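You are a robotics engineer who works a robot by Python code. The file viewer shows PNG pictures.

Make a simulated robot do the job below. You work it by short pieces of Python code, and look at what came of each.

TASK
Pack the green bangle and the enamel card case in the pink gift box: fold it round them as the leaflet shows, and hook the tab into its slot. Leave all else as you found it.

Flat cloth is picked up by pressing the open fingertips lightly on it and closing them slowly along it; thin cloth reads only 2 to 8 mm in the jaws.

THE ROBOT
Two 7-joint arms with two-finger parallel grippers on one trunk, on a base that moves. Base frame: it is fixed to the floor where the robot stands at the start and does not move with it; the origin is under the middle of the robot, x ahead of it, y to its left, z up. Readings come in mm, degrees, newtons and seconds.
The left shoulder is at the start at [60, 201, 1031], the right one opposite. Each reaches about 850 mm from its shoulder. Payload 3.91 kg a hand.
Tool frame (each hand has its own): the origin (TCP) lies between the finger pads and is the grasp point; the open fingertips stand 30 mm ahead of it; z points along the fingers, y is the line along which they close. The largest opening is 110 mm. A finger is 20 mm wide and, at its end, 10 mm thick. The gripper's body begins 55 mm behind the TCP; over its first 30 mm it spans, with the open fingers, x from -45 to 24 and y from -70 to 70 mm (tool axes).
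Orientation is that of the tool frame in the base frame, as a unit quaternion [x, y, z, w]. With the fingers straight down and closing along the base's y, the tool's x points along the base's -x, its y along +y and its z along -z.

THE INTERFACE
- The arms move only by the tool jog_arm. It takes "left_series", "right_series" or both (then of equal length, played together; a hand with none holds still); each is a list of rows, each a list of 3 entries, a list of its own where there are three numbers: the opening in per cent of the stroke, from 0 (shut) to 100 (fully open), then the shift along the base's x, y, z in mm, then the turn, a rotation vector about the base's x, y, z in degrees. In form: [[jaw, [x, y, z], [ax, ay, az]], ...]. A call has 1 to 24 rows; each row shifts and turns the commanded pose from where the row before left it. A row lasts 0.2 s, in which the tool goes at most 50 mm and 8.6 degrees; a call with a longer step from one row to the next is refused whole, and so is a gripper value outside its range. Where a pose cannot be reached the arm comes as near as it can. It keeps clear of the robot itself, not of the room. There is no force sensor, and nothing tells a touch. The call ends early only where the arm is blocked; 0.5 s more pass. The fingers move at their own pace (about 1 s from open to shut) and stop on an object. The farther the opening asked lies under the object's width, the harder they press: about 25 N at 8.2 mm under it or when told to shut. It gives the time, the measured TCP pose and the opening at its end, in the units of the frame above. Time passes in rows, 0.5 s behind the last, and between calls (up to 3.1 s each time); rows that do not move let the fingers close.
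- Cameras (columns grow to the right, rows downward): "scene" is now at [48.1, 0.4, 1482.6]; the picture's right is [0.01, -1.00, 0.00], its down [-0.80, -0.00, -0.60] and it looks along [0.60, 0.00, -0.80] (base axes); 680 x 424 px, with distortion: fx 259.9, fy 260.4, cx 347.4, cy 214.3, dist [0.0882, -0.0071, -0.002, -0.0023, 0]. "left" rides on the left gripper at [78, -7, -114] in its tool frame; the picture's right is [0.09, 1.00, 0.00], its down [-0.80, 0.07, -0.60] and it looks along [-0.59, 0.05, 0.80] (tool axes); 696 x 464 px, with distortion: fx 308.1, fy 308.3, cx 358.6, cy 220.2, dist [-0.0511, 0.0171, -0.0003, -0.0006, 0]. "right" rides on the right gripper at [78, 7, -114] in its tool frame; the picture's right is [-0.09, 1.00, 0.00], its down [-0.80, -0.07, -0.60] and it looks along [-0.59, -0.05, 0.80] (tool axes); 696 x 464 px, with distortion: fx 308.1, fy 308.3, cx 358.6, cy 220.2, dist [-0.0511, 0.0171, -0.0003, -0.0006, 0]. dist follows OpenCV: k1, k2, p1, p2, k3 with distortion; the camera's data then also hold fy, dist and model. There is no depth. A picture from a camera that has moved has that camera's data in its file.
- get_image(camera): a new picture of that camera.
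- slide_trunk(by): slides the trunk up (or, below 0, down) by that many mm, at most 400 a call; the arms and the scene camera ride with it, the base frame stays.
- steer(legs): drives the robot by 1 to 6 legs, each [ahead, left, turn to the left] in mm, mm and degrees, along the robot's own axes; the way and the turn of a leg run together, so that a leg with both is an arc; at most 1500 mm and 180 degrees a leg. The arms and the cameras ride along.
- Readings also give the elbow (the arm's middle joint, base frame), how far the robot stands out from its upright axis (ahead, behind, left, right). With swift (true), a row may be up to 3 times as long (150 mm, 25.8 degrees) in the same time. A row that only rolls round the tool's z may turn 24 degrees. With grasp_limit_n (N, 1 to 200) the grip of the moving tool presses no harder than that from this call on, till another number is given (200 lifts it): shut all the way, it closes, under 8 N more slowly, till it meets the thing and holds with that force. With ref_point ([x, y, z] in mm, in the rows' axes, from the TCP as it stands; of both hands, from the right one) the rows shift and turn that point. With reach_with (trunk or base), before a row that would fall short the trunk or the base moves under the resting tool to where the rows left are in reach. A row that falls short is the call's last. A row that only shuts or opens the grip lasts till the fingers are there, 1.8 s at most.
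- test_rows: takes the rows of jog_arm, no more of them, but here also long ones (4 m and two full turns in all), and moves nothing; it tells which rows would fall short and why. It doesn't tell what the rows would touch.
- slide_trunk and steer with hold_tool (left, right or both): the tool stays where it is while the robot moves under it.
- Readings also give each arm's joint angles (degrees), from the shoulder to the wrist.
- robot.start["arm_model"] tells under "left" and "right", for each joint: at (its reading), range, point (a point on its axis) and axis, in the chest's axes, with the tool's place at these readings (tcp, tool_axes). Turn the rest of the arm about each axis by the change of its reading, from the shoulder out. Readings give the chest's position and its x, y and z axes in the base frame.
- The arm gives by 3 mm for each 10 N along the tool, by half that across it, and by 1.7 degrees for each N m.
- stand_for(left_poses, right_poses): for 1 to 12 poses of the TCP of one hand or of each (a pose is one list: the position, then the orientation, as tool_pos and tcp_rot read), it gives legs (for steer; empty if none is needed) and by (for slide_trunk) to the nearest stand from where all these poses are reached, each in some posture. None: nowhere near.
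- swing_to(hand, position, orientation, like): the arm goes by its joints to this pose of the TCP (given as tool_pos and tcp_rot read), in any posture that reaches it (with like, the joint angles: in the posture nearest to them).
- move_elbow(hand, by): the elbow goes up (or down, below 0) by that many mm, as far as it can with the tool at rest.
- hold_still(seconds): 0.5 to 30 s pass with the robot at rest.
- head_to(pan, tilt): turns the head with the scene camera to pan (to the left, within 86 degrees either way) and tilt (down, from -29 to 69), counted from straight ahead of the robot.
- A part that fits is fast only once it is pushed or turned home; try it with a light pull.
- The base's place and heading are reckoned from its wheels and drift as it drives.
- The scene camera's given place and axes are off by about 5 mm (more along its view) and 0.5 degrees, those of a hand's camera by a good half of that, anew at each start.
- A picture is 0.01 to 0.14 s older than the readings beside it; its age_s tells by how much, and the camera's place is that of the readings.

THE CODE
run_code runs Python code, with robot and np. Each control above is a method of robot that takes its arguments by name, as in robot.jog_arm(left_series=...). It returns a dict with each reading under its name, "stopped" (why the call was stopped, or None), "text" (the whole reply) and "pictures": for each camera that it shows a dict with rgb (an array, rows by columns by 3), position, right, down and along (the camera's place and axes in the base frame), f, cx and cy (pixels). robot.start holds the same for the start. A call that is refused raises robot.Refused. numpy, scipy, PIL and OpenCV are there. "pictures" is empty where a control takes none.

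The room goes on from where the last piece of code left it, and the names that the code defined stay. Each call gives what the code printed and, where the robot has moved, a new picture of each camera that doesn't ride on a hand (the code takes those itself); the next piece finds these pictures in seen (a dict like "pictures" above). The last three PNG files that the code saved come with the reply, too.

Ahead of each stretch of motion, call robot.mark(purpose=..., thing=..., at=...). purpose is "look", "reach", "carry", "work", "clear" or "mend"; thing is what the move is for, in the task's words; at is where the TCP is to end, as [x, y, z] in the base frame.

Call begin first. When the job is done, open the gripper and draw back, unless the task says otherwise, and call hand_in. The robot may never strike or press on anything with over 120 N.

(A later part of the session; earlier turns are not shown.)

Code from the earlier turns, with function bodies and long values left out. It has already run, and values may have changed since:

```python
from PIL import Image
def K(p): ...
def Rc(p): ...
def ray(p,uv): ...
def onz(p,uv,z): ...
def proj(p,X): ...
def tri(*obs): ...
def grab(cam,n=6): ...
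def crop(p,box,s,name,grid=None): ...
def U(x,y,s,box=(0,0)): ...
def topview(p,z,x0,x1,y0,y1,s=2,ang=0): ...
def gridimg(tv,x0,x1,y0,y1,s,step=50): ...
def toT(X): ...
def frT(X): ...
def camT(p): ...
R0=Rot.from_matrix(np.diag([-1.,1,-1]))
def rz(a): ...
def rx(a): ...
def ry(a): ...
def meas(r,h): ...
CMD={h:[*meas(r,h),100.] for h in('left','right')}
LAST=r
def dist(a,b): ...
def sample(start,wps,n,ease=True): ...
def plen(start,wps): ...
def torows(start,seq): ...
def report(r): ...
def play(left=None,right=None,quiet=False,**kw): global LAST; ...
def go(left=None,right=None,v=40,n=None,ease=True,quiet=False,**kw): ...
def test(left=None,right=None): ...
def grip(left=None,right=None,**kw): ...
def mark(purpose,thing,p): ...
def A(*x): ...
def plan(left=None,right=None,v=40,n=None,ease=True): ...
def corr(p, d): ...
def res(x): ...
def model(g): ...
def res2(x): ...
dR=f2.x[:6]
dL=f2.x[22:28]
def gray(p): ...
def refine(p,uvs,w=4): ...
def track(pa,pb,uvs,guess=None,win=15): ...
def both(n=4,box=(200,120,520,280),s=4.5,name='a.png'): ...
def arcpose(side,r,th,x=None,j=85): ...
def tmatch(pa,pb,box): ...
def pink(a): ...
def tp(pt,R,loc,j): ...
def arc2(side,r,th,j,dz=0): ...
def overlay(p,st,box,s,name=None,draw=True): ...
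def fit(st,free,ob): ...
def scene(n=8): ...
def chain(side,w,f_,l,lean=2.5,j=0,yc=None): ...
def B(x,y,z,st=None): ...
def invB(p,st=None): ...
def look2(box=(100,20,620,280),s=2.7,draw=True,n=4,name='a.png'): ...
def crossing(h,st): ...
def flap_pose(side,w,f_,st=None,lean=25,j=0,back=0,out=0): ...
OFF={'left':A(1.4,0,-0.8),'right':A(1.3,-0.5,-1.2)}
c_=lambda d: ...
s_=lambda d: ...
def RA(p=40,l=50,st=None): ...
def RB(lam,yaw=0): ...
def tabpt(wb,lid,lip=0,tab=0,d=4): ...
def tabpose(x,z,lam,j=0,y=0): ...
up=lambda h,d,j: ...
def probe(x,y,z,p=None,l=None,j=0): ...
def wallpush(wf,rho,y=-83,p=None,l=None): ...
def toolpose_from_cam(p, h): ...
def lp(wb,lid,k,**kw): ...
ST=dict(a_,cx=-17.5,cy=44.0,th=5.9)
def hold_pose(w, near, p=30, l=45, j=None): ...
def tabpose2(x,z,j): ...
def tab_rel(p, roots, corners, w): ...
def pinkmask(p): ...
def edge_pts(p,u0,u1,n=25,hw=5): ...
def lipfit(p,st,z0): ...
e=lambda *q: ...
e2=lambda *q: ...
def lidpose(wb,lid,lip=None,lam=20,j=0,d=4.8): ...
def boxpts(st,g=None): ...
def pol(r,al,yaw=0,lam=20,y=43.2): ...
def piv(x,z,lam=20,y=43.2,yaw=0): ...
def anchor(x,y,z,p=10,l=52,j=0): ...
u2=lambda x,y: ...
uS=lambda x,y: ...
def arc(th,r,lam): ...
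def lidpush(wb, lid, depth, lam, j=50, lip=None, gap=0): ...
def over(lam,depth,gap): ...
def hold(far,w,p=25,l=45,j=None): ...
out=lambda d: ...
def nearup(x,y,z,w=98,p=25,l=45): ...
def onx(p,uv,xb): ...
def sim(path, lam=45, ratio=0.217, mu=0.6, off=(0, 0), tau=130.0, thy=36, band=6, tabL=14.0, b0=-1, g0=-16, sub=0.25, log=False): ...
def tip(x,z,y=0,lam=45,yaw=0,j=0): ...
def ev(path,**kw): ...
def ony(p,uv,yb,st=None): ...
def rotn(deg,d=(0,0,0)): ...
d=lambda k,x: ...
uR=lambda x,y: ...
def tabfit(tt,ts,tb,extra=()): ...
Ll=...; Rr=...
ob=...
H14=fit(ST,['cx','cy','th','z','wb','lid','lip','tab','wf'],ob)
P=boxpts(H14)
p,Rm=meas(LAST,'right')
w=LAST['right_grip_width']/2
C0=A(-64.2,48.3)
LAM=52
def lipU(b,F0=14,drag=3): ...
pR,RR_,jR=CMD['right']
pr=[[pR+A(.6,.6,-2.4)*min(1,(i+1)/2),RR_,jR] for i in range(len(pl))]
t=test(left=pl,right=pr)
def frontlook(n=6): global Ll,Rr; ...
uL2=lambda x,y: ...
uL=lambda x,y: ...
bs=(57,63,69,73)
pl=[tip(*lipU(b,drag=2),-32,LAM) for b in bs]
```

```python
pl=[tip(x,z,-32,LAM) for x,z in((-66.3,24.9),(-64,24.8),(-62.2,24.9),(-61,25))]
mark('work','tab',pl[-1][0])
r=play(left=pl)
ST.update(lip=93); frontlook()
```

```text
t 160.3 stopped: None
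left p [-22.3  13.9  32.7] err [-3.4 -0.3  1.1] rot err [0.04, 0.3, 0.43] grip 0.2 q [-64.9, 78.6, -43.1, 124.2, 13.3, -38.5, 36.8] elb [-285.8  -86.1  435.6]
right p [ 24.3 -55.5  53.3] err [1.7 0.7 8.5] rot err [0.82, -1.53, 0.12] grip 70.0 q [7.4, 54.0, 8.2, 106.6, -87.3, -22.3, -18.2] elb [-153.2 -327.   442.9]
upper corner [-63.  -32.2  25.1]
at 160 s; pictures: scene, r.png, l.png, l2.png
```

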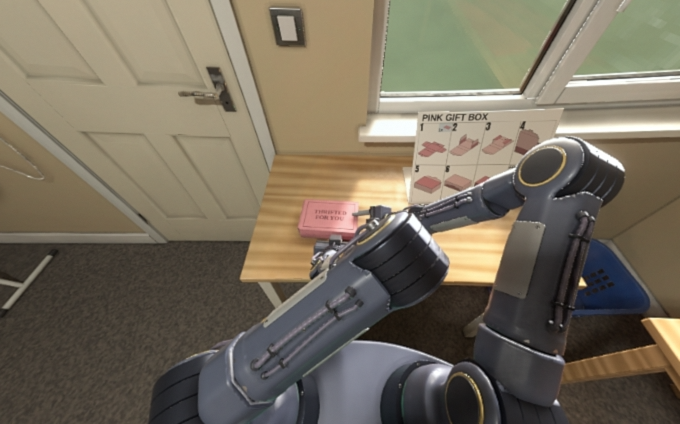

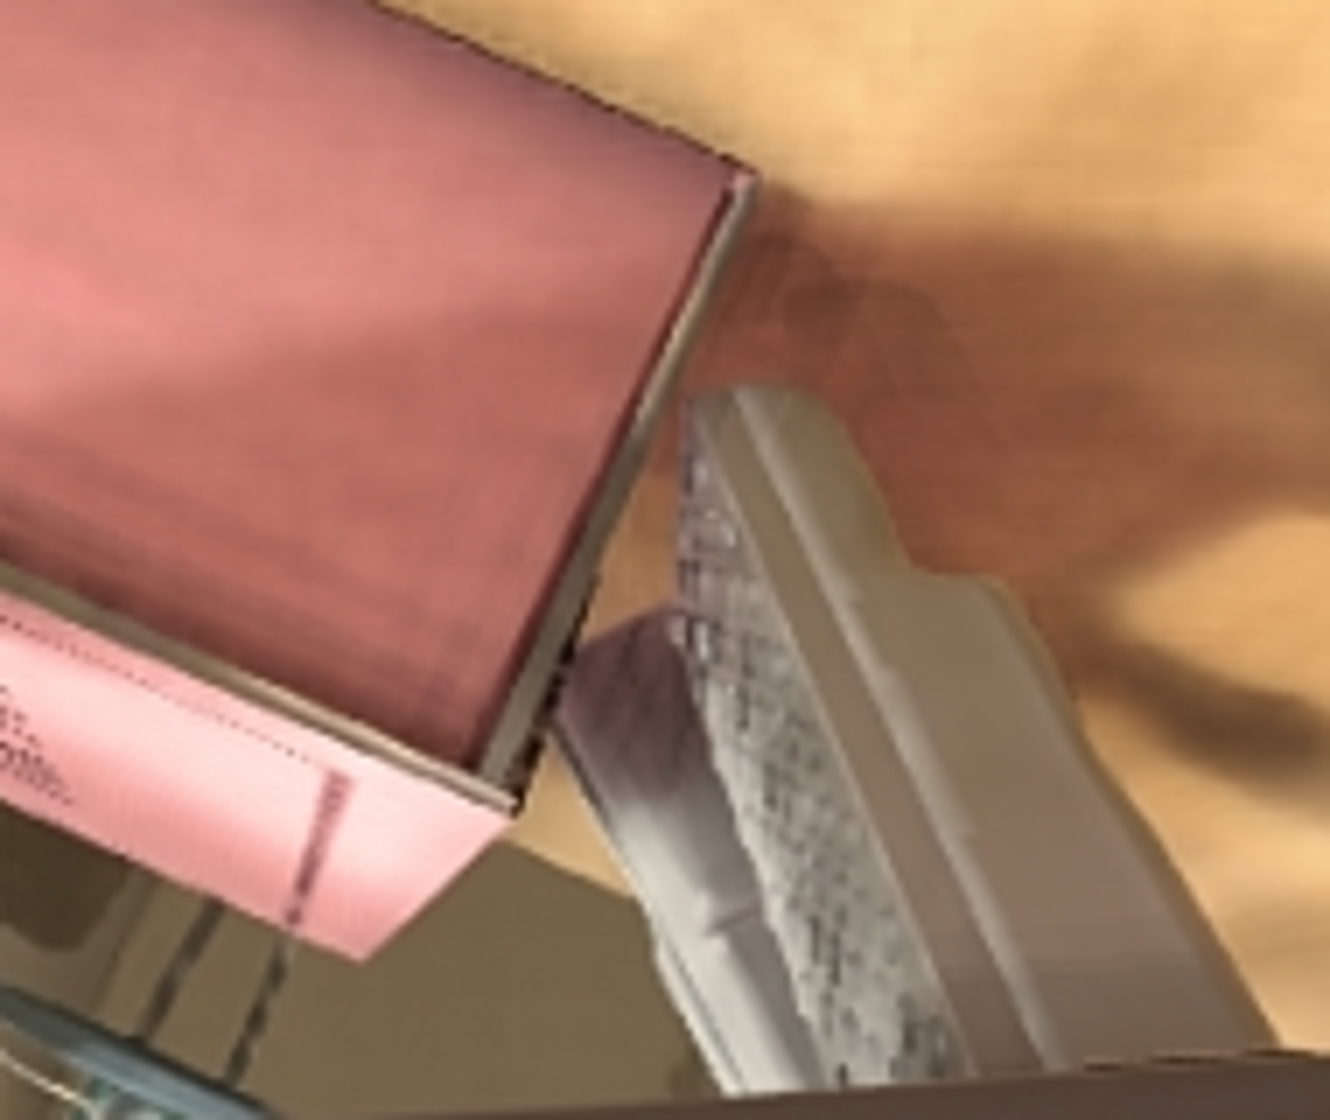

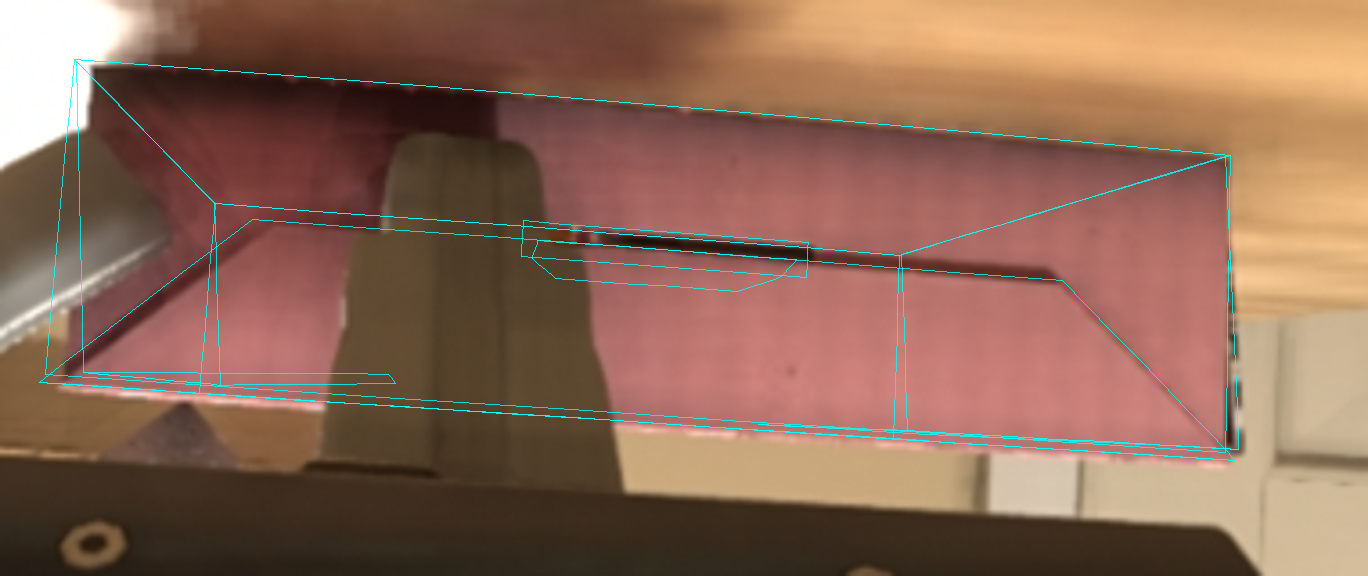

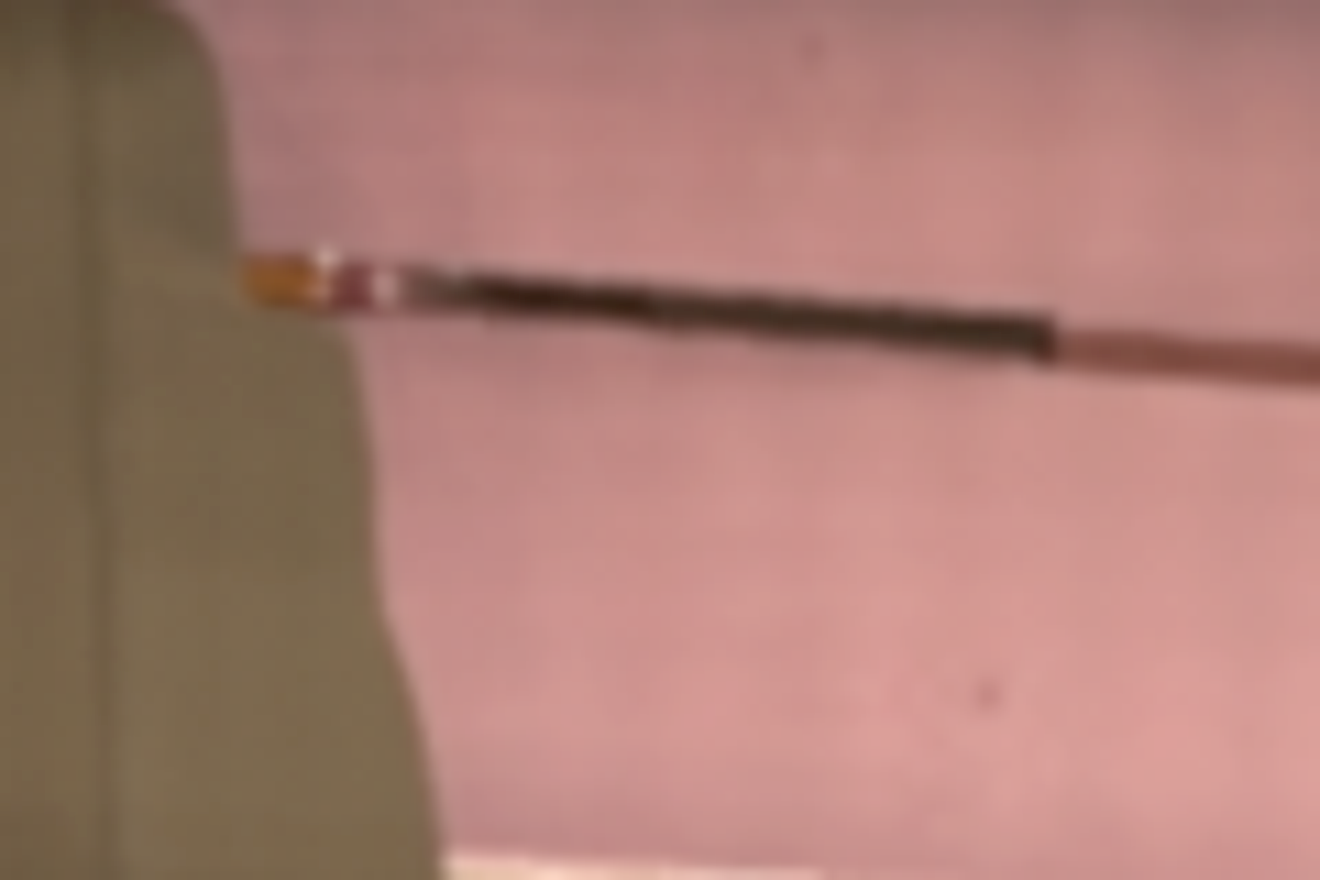

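```python
pl=[tip(x,z,-32,LAM) for x,z in((-63.5,25.3),(-66.5,25.8),(-69.5,26.3),(-71.5,26.8))]
mark('clear','tab',pl[-1][0])
r=play(left=pl)
frontlook()
```

```text
t 161.5 stopped: None
left p [-29.7  14.5  34.4] err [-0.3 -0.3  1. ] rot err [-0.08, 0.12, 0.22] grip 0.2 q [-65.8, 78.4, -42.7, 125.7, 14.1, -39.5, 36.8] elb [-290.6  -86.4  434.9]
right p [ 24.4 -55.6  53.3] err [1.9 0.7 8.5] rot err [0.93, -1.63, 0.19] grip 69.8 q [7.5, 53.9, 8.2, 106.7, -87.1, -22.3, -18.5] elb [-153.2 -327.   442.9]
upper corner [-70.4 -32.1  26.9]
at 161 s; pictures: scene, r.png, l.png, l2.png
```

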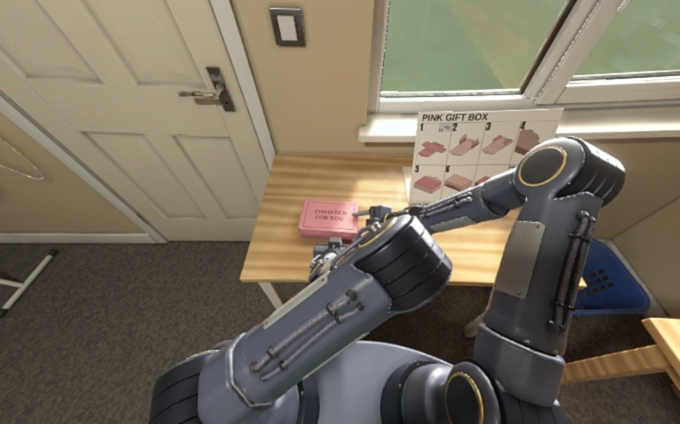

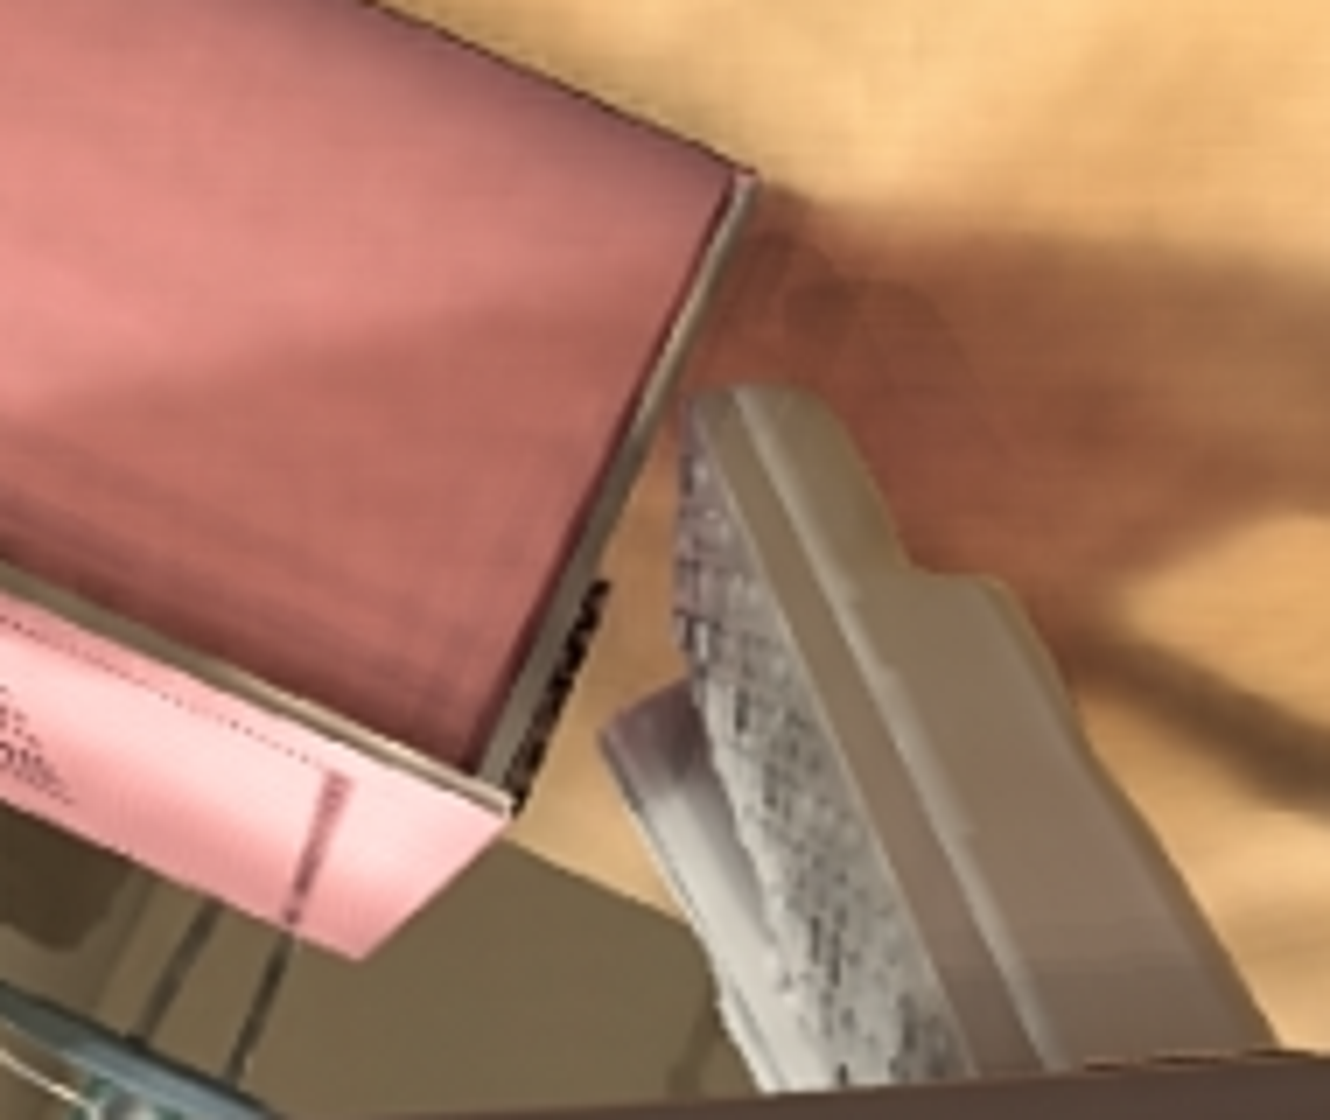

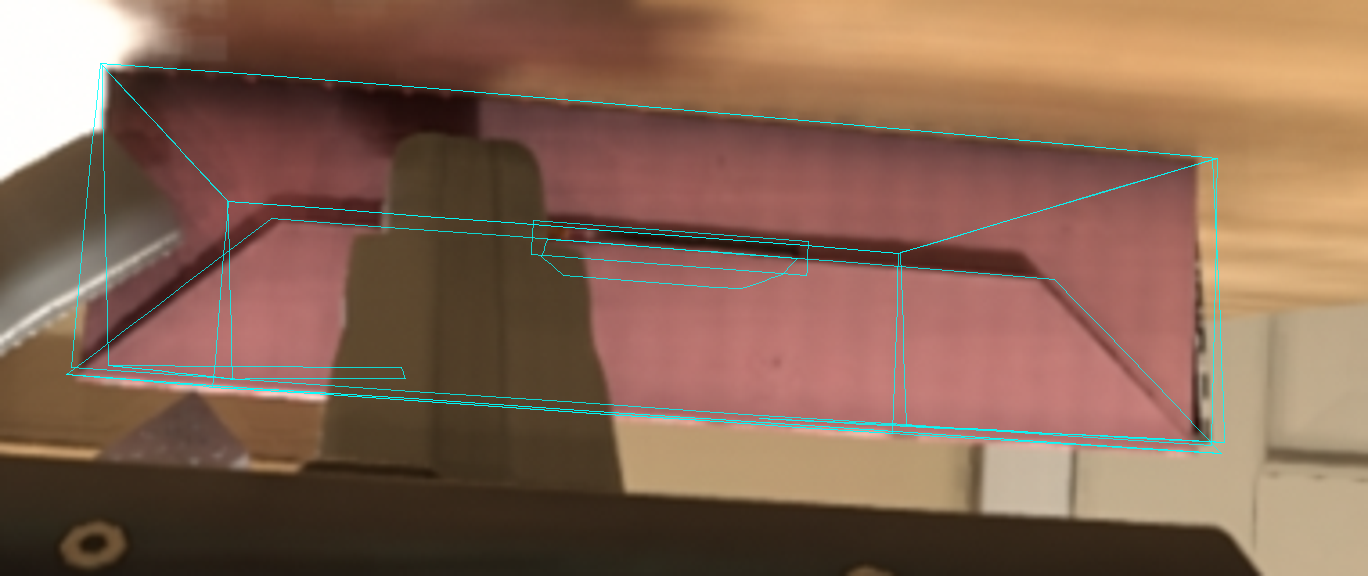

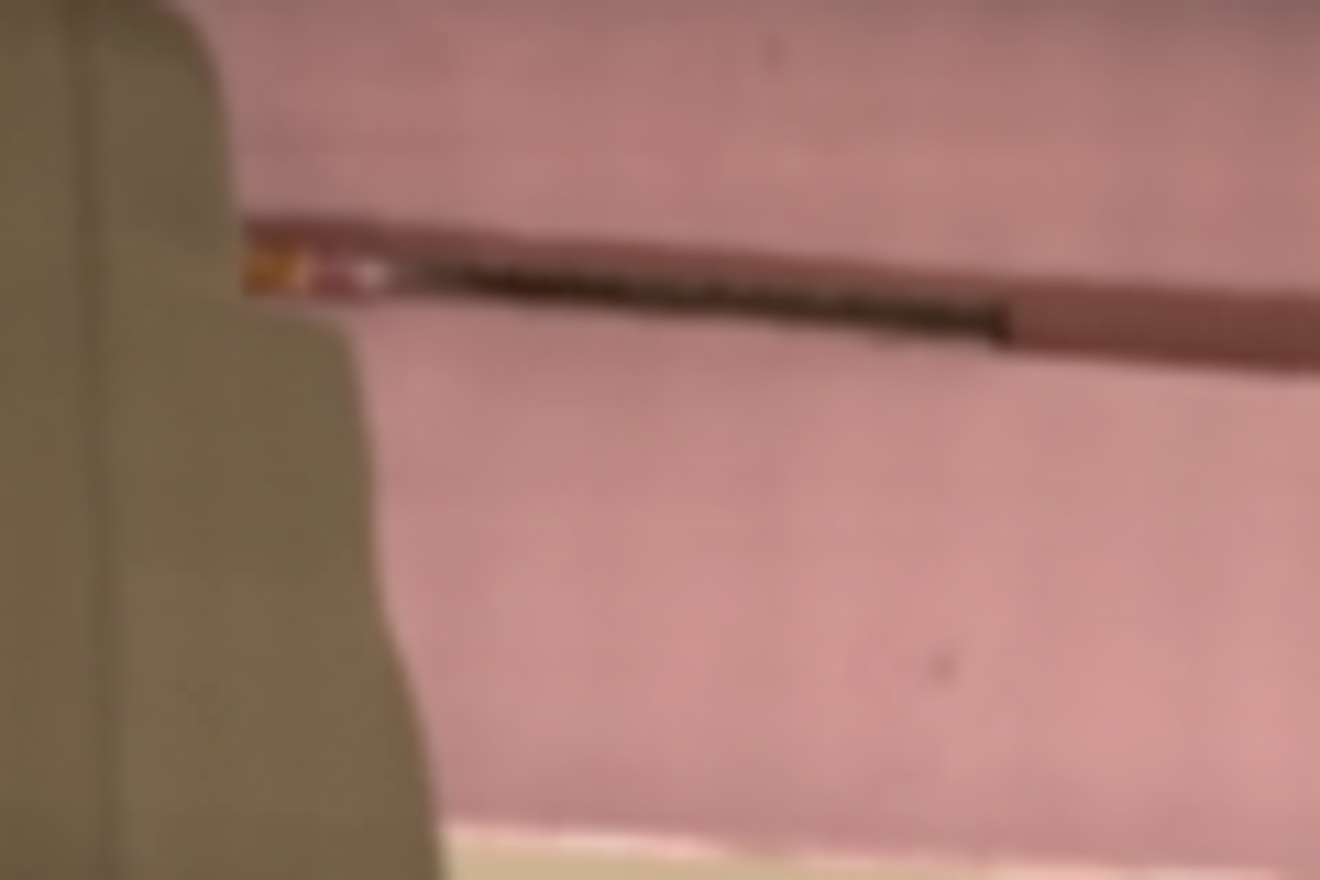

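```python
pR,RR_,jR=CMD['right']; zt=RR_.apply([0,0,1])
base=pR+A(1.5,0.6,8.8)
pr=[[pR+A(.5,.2,3.5),RR_,jR],[pR+A(1,.4,7),RR_,jR+5],[base+A(0,0,1),RR_,jR+12],[base+A(-1,0,4),RR_,jR+20],[base+A(-2,0,7)-zt*8,RR_,90],[base+A(-2,0,9)-zt*25,RR_,97],[base+A(-2,0,10)-zt*45,RR_,100],[base+A(-2,0,10)-zt*60,RR_,100]]
pl=sample(CMD['left'],[tip(-82,30,-28,LAM,j=20),tip(-104,42,-10,LAM,j=70)],len(pr))
t=test(left=pl,right=pr)
if 'every row' in t['text']:
    mark('clear','pink gift box',pr[-1][0])
    r=play(left=pl,right=pr)
    Rr=corr(camT(grab('right',6)),dR); Ll=corr(camT(grab('left',6)),dL)
    overlay(Rr,ST,(200,60,500,260),4.5,'r.png',draw=False)
    overlay(Ll,ST,(200,100,560,260),3.8,'l.png',draw=False)
```

```text
every row is in reach
t 163.6 stopped: None
left p [-60.3  38.3  49.6] err [ 0.2 -0.4  1. ] rot err [0.12, 0.15, 0.07] grip 77.3 q [-66.8, 75.4, -42.9, 133.9, 12.8, -44.9, 37.0] elb [-298.3  -81.7  451.8]
right p [  0.1 -96.2 101.2] err [-2.3  1.8 -0.1] rot err [0.14, -0.06, 0.15] grip 110.3 q [7.0, 41.8, 3.4, 113.3, -101.0, -26.6, -3.0] elb [-198.2 -341.5  496.4]
at 164 s; pictures: scene, r.png, l.png
```

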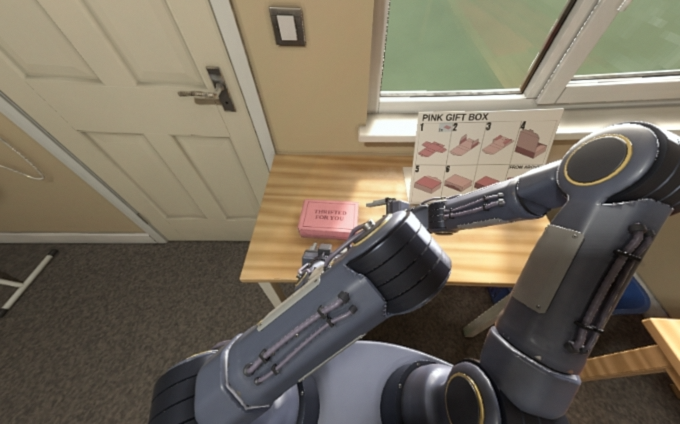

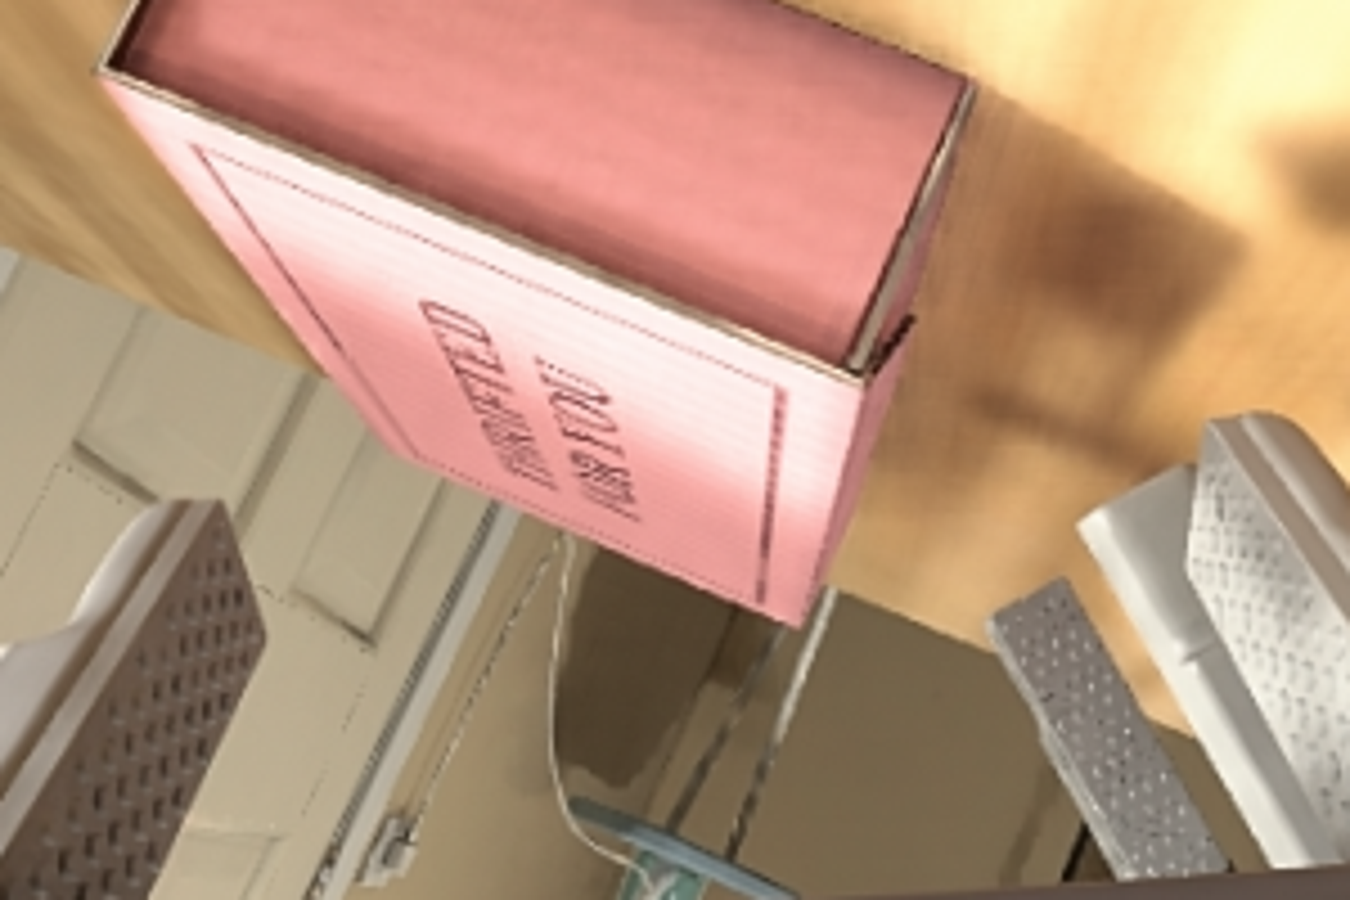

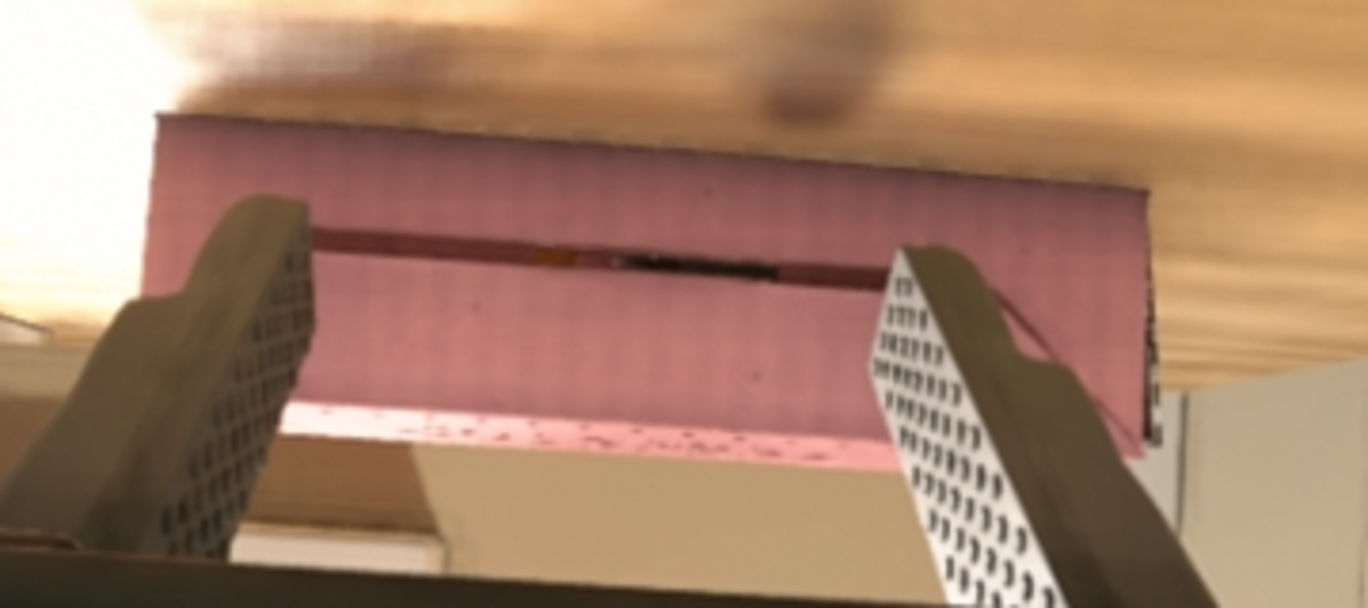

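```python
lw=[[A(-75,70,105),RB(42),100],[A(-90,165,190),rz(-5)*ry(-22)*R0,100]]
rw=[[A(-45,-165,180),RA(22,36),100]]
pp=plan(left=lw,right=rw,v=36)
t=test(**pp)
if 'every row' in t['text']:
    mark('clear','pink gift box',lw[-1][0])
    r=play(**pp)
    S=scene(); Rr=corr(camT(grab('right',6)),dR); Ll=corr(camT(grab('left',6)),dL)
    overlay(S,ST,(230,90,600,310),3.6,'s.png',draw=False)
    overlay(Rr,ST,(0,0,696,300),1.9,'r.png',draw=False)
    overlay(Ll,ST,(0,0,696,300),1.9,'l.png',draw=False)
```

```text
every row is in reach
t 166.2 stopped: None
left p [-89.3 165.3 188.5] err [ 0.7  0.3 -1.5] rot err [0.16, 0.13, 0.24] grip 109.7 q [-57.4, 14.0, -53.9, 128.7, -19.9, 23.4, 14.1] elb [-384.7  217.8  599.6]
right p [ -46.1 -163.9  180.1] err [-1.1  1.1  0.1] rot err [0.22, 0.25, 0.05] grip 110.3 q [-7.6, 19.4, -14.7, 121.3, -129.7, -30.3, 35.3] elb [-312.3 -326.2  572.6]
at 166 s; pictures: scene, s.png, r.png, l.png
```

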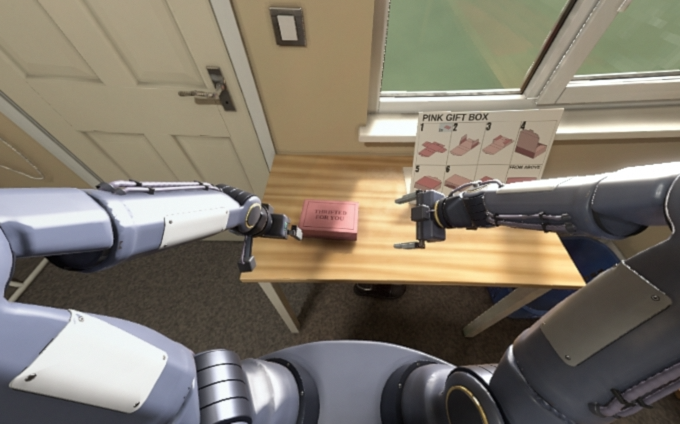

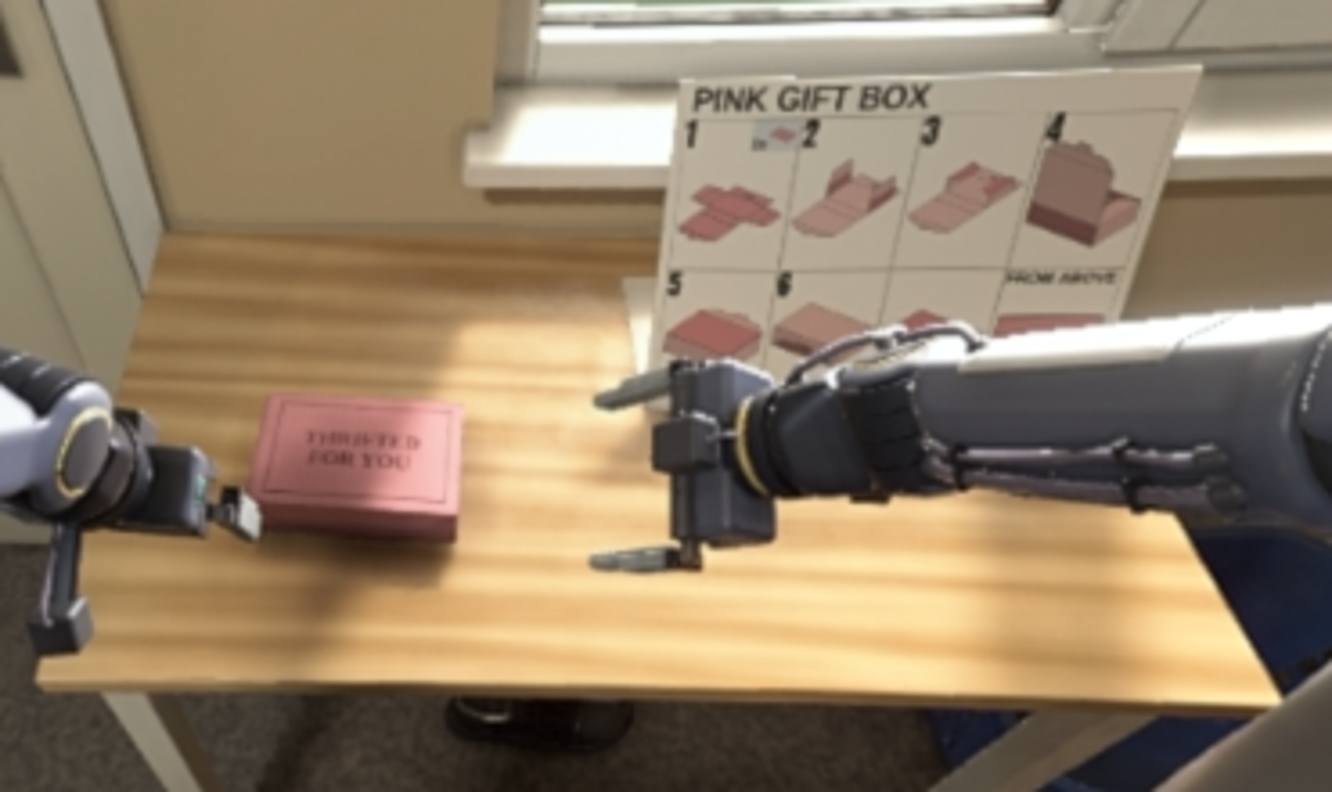

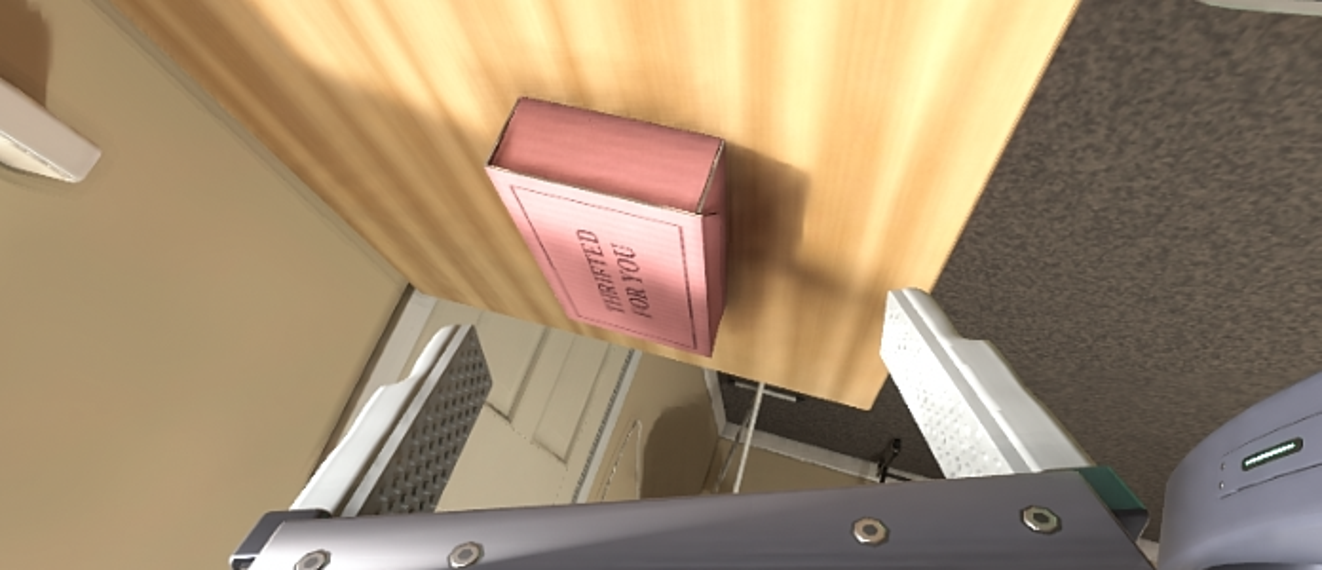

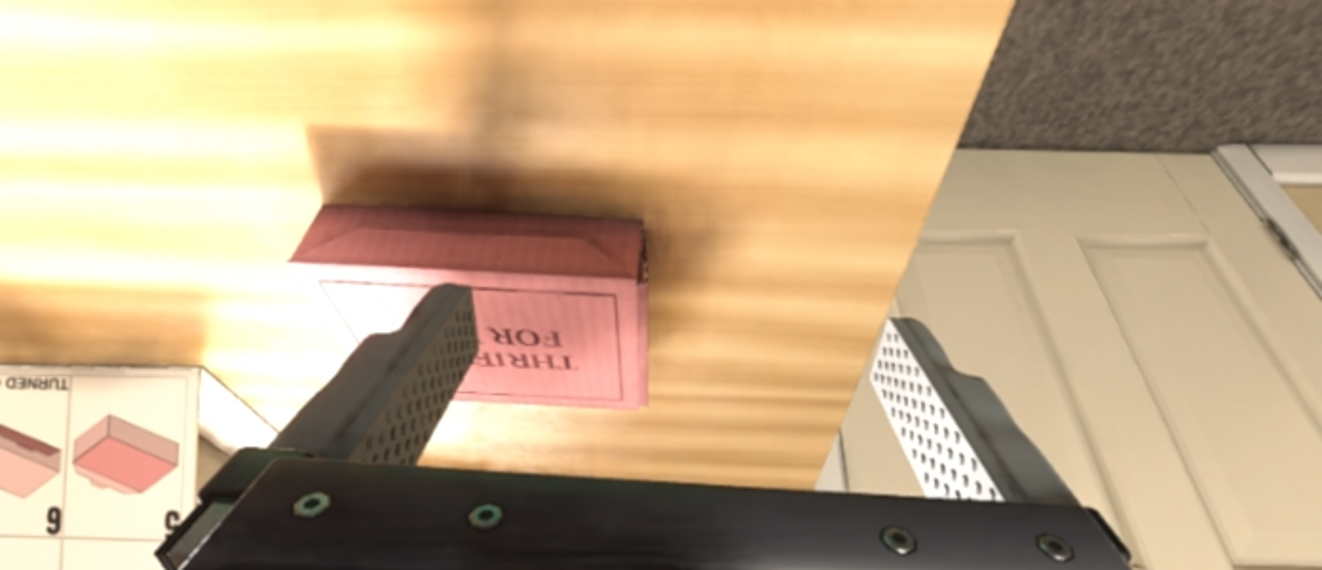

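Request:
hand_in()

```text
Handed in.
```

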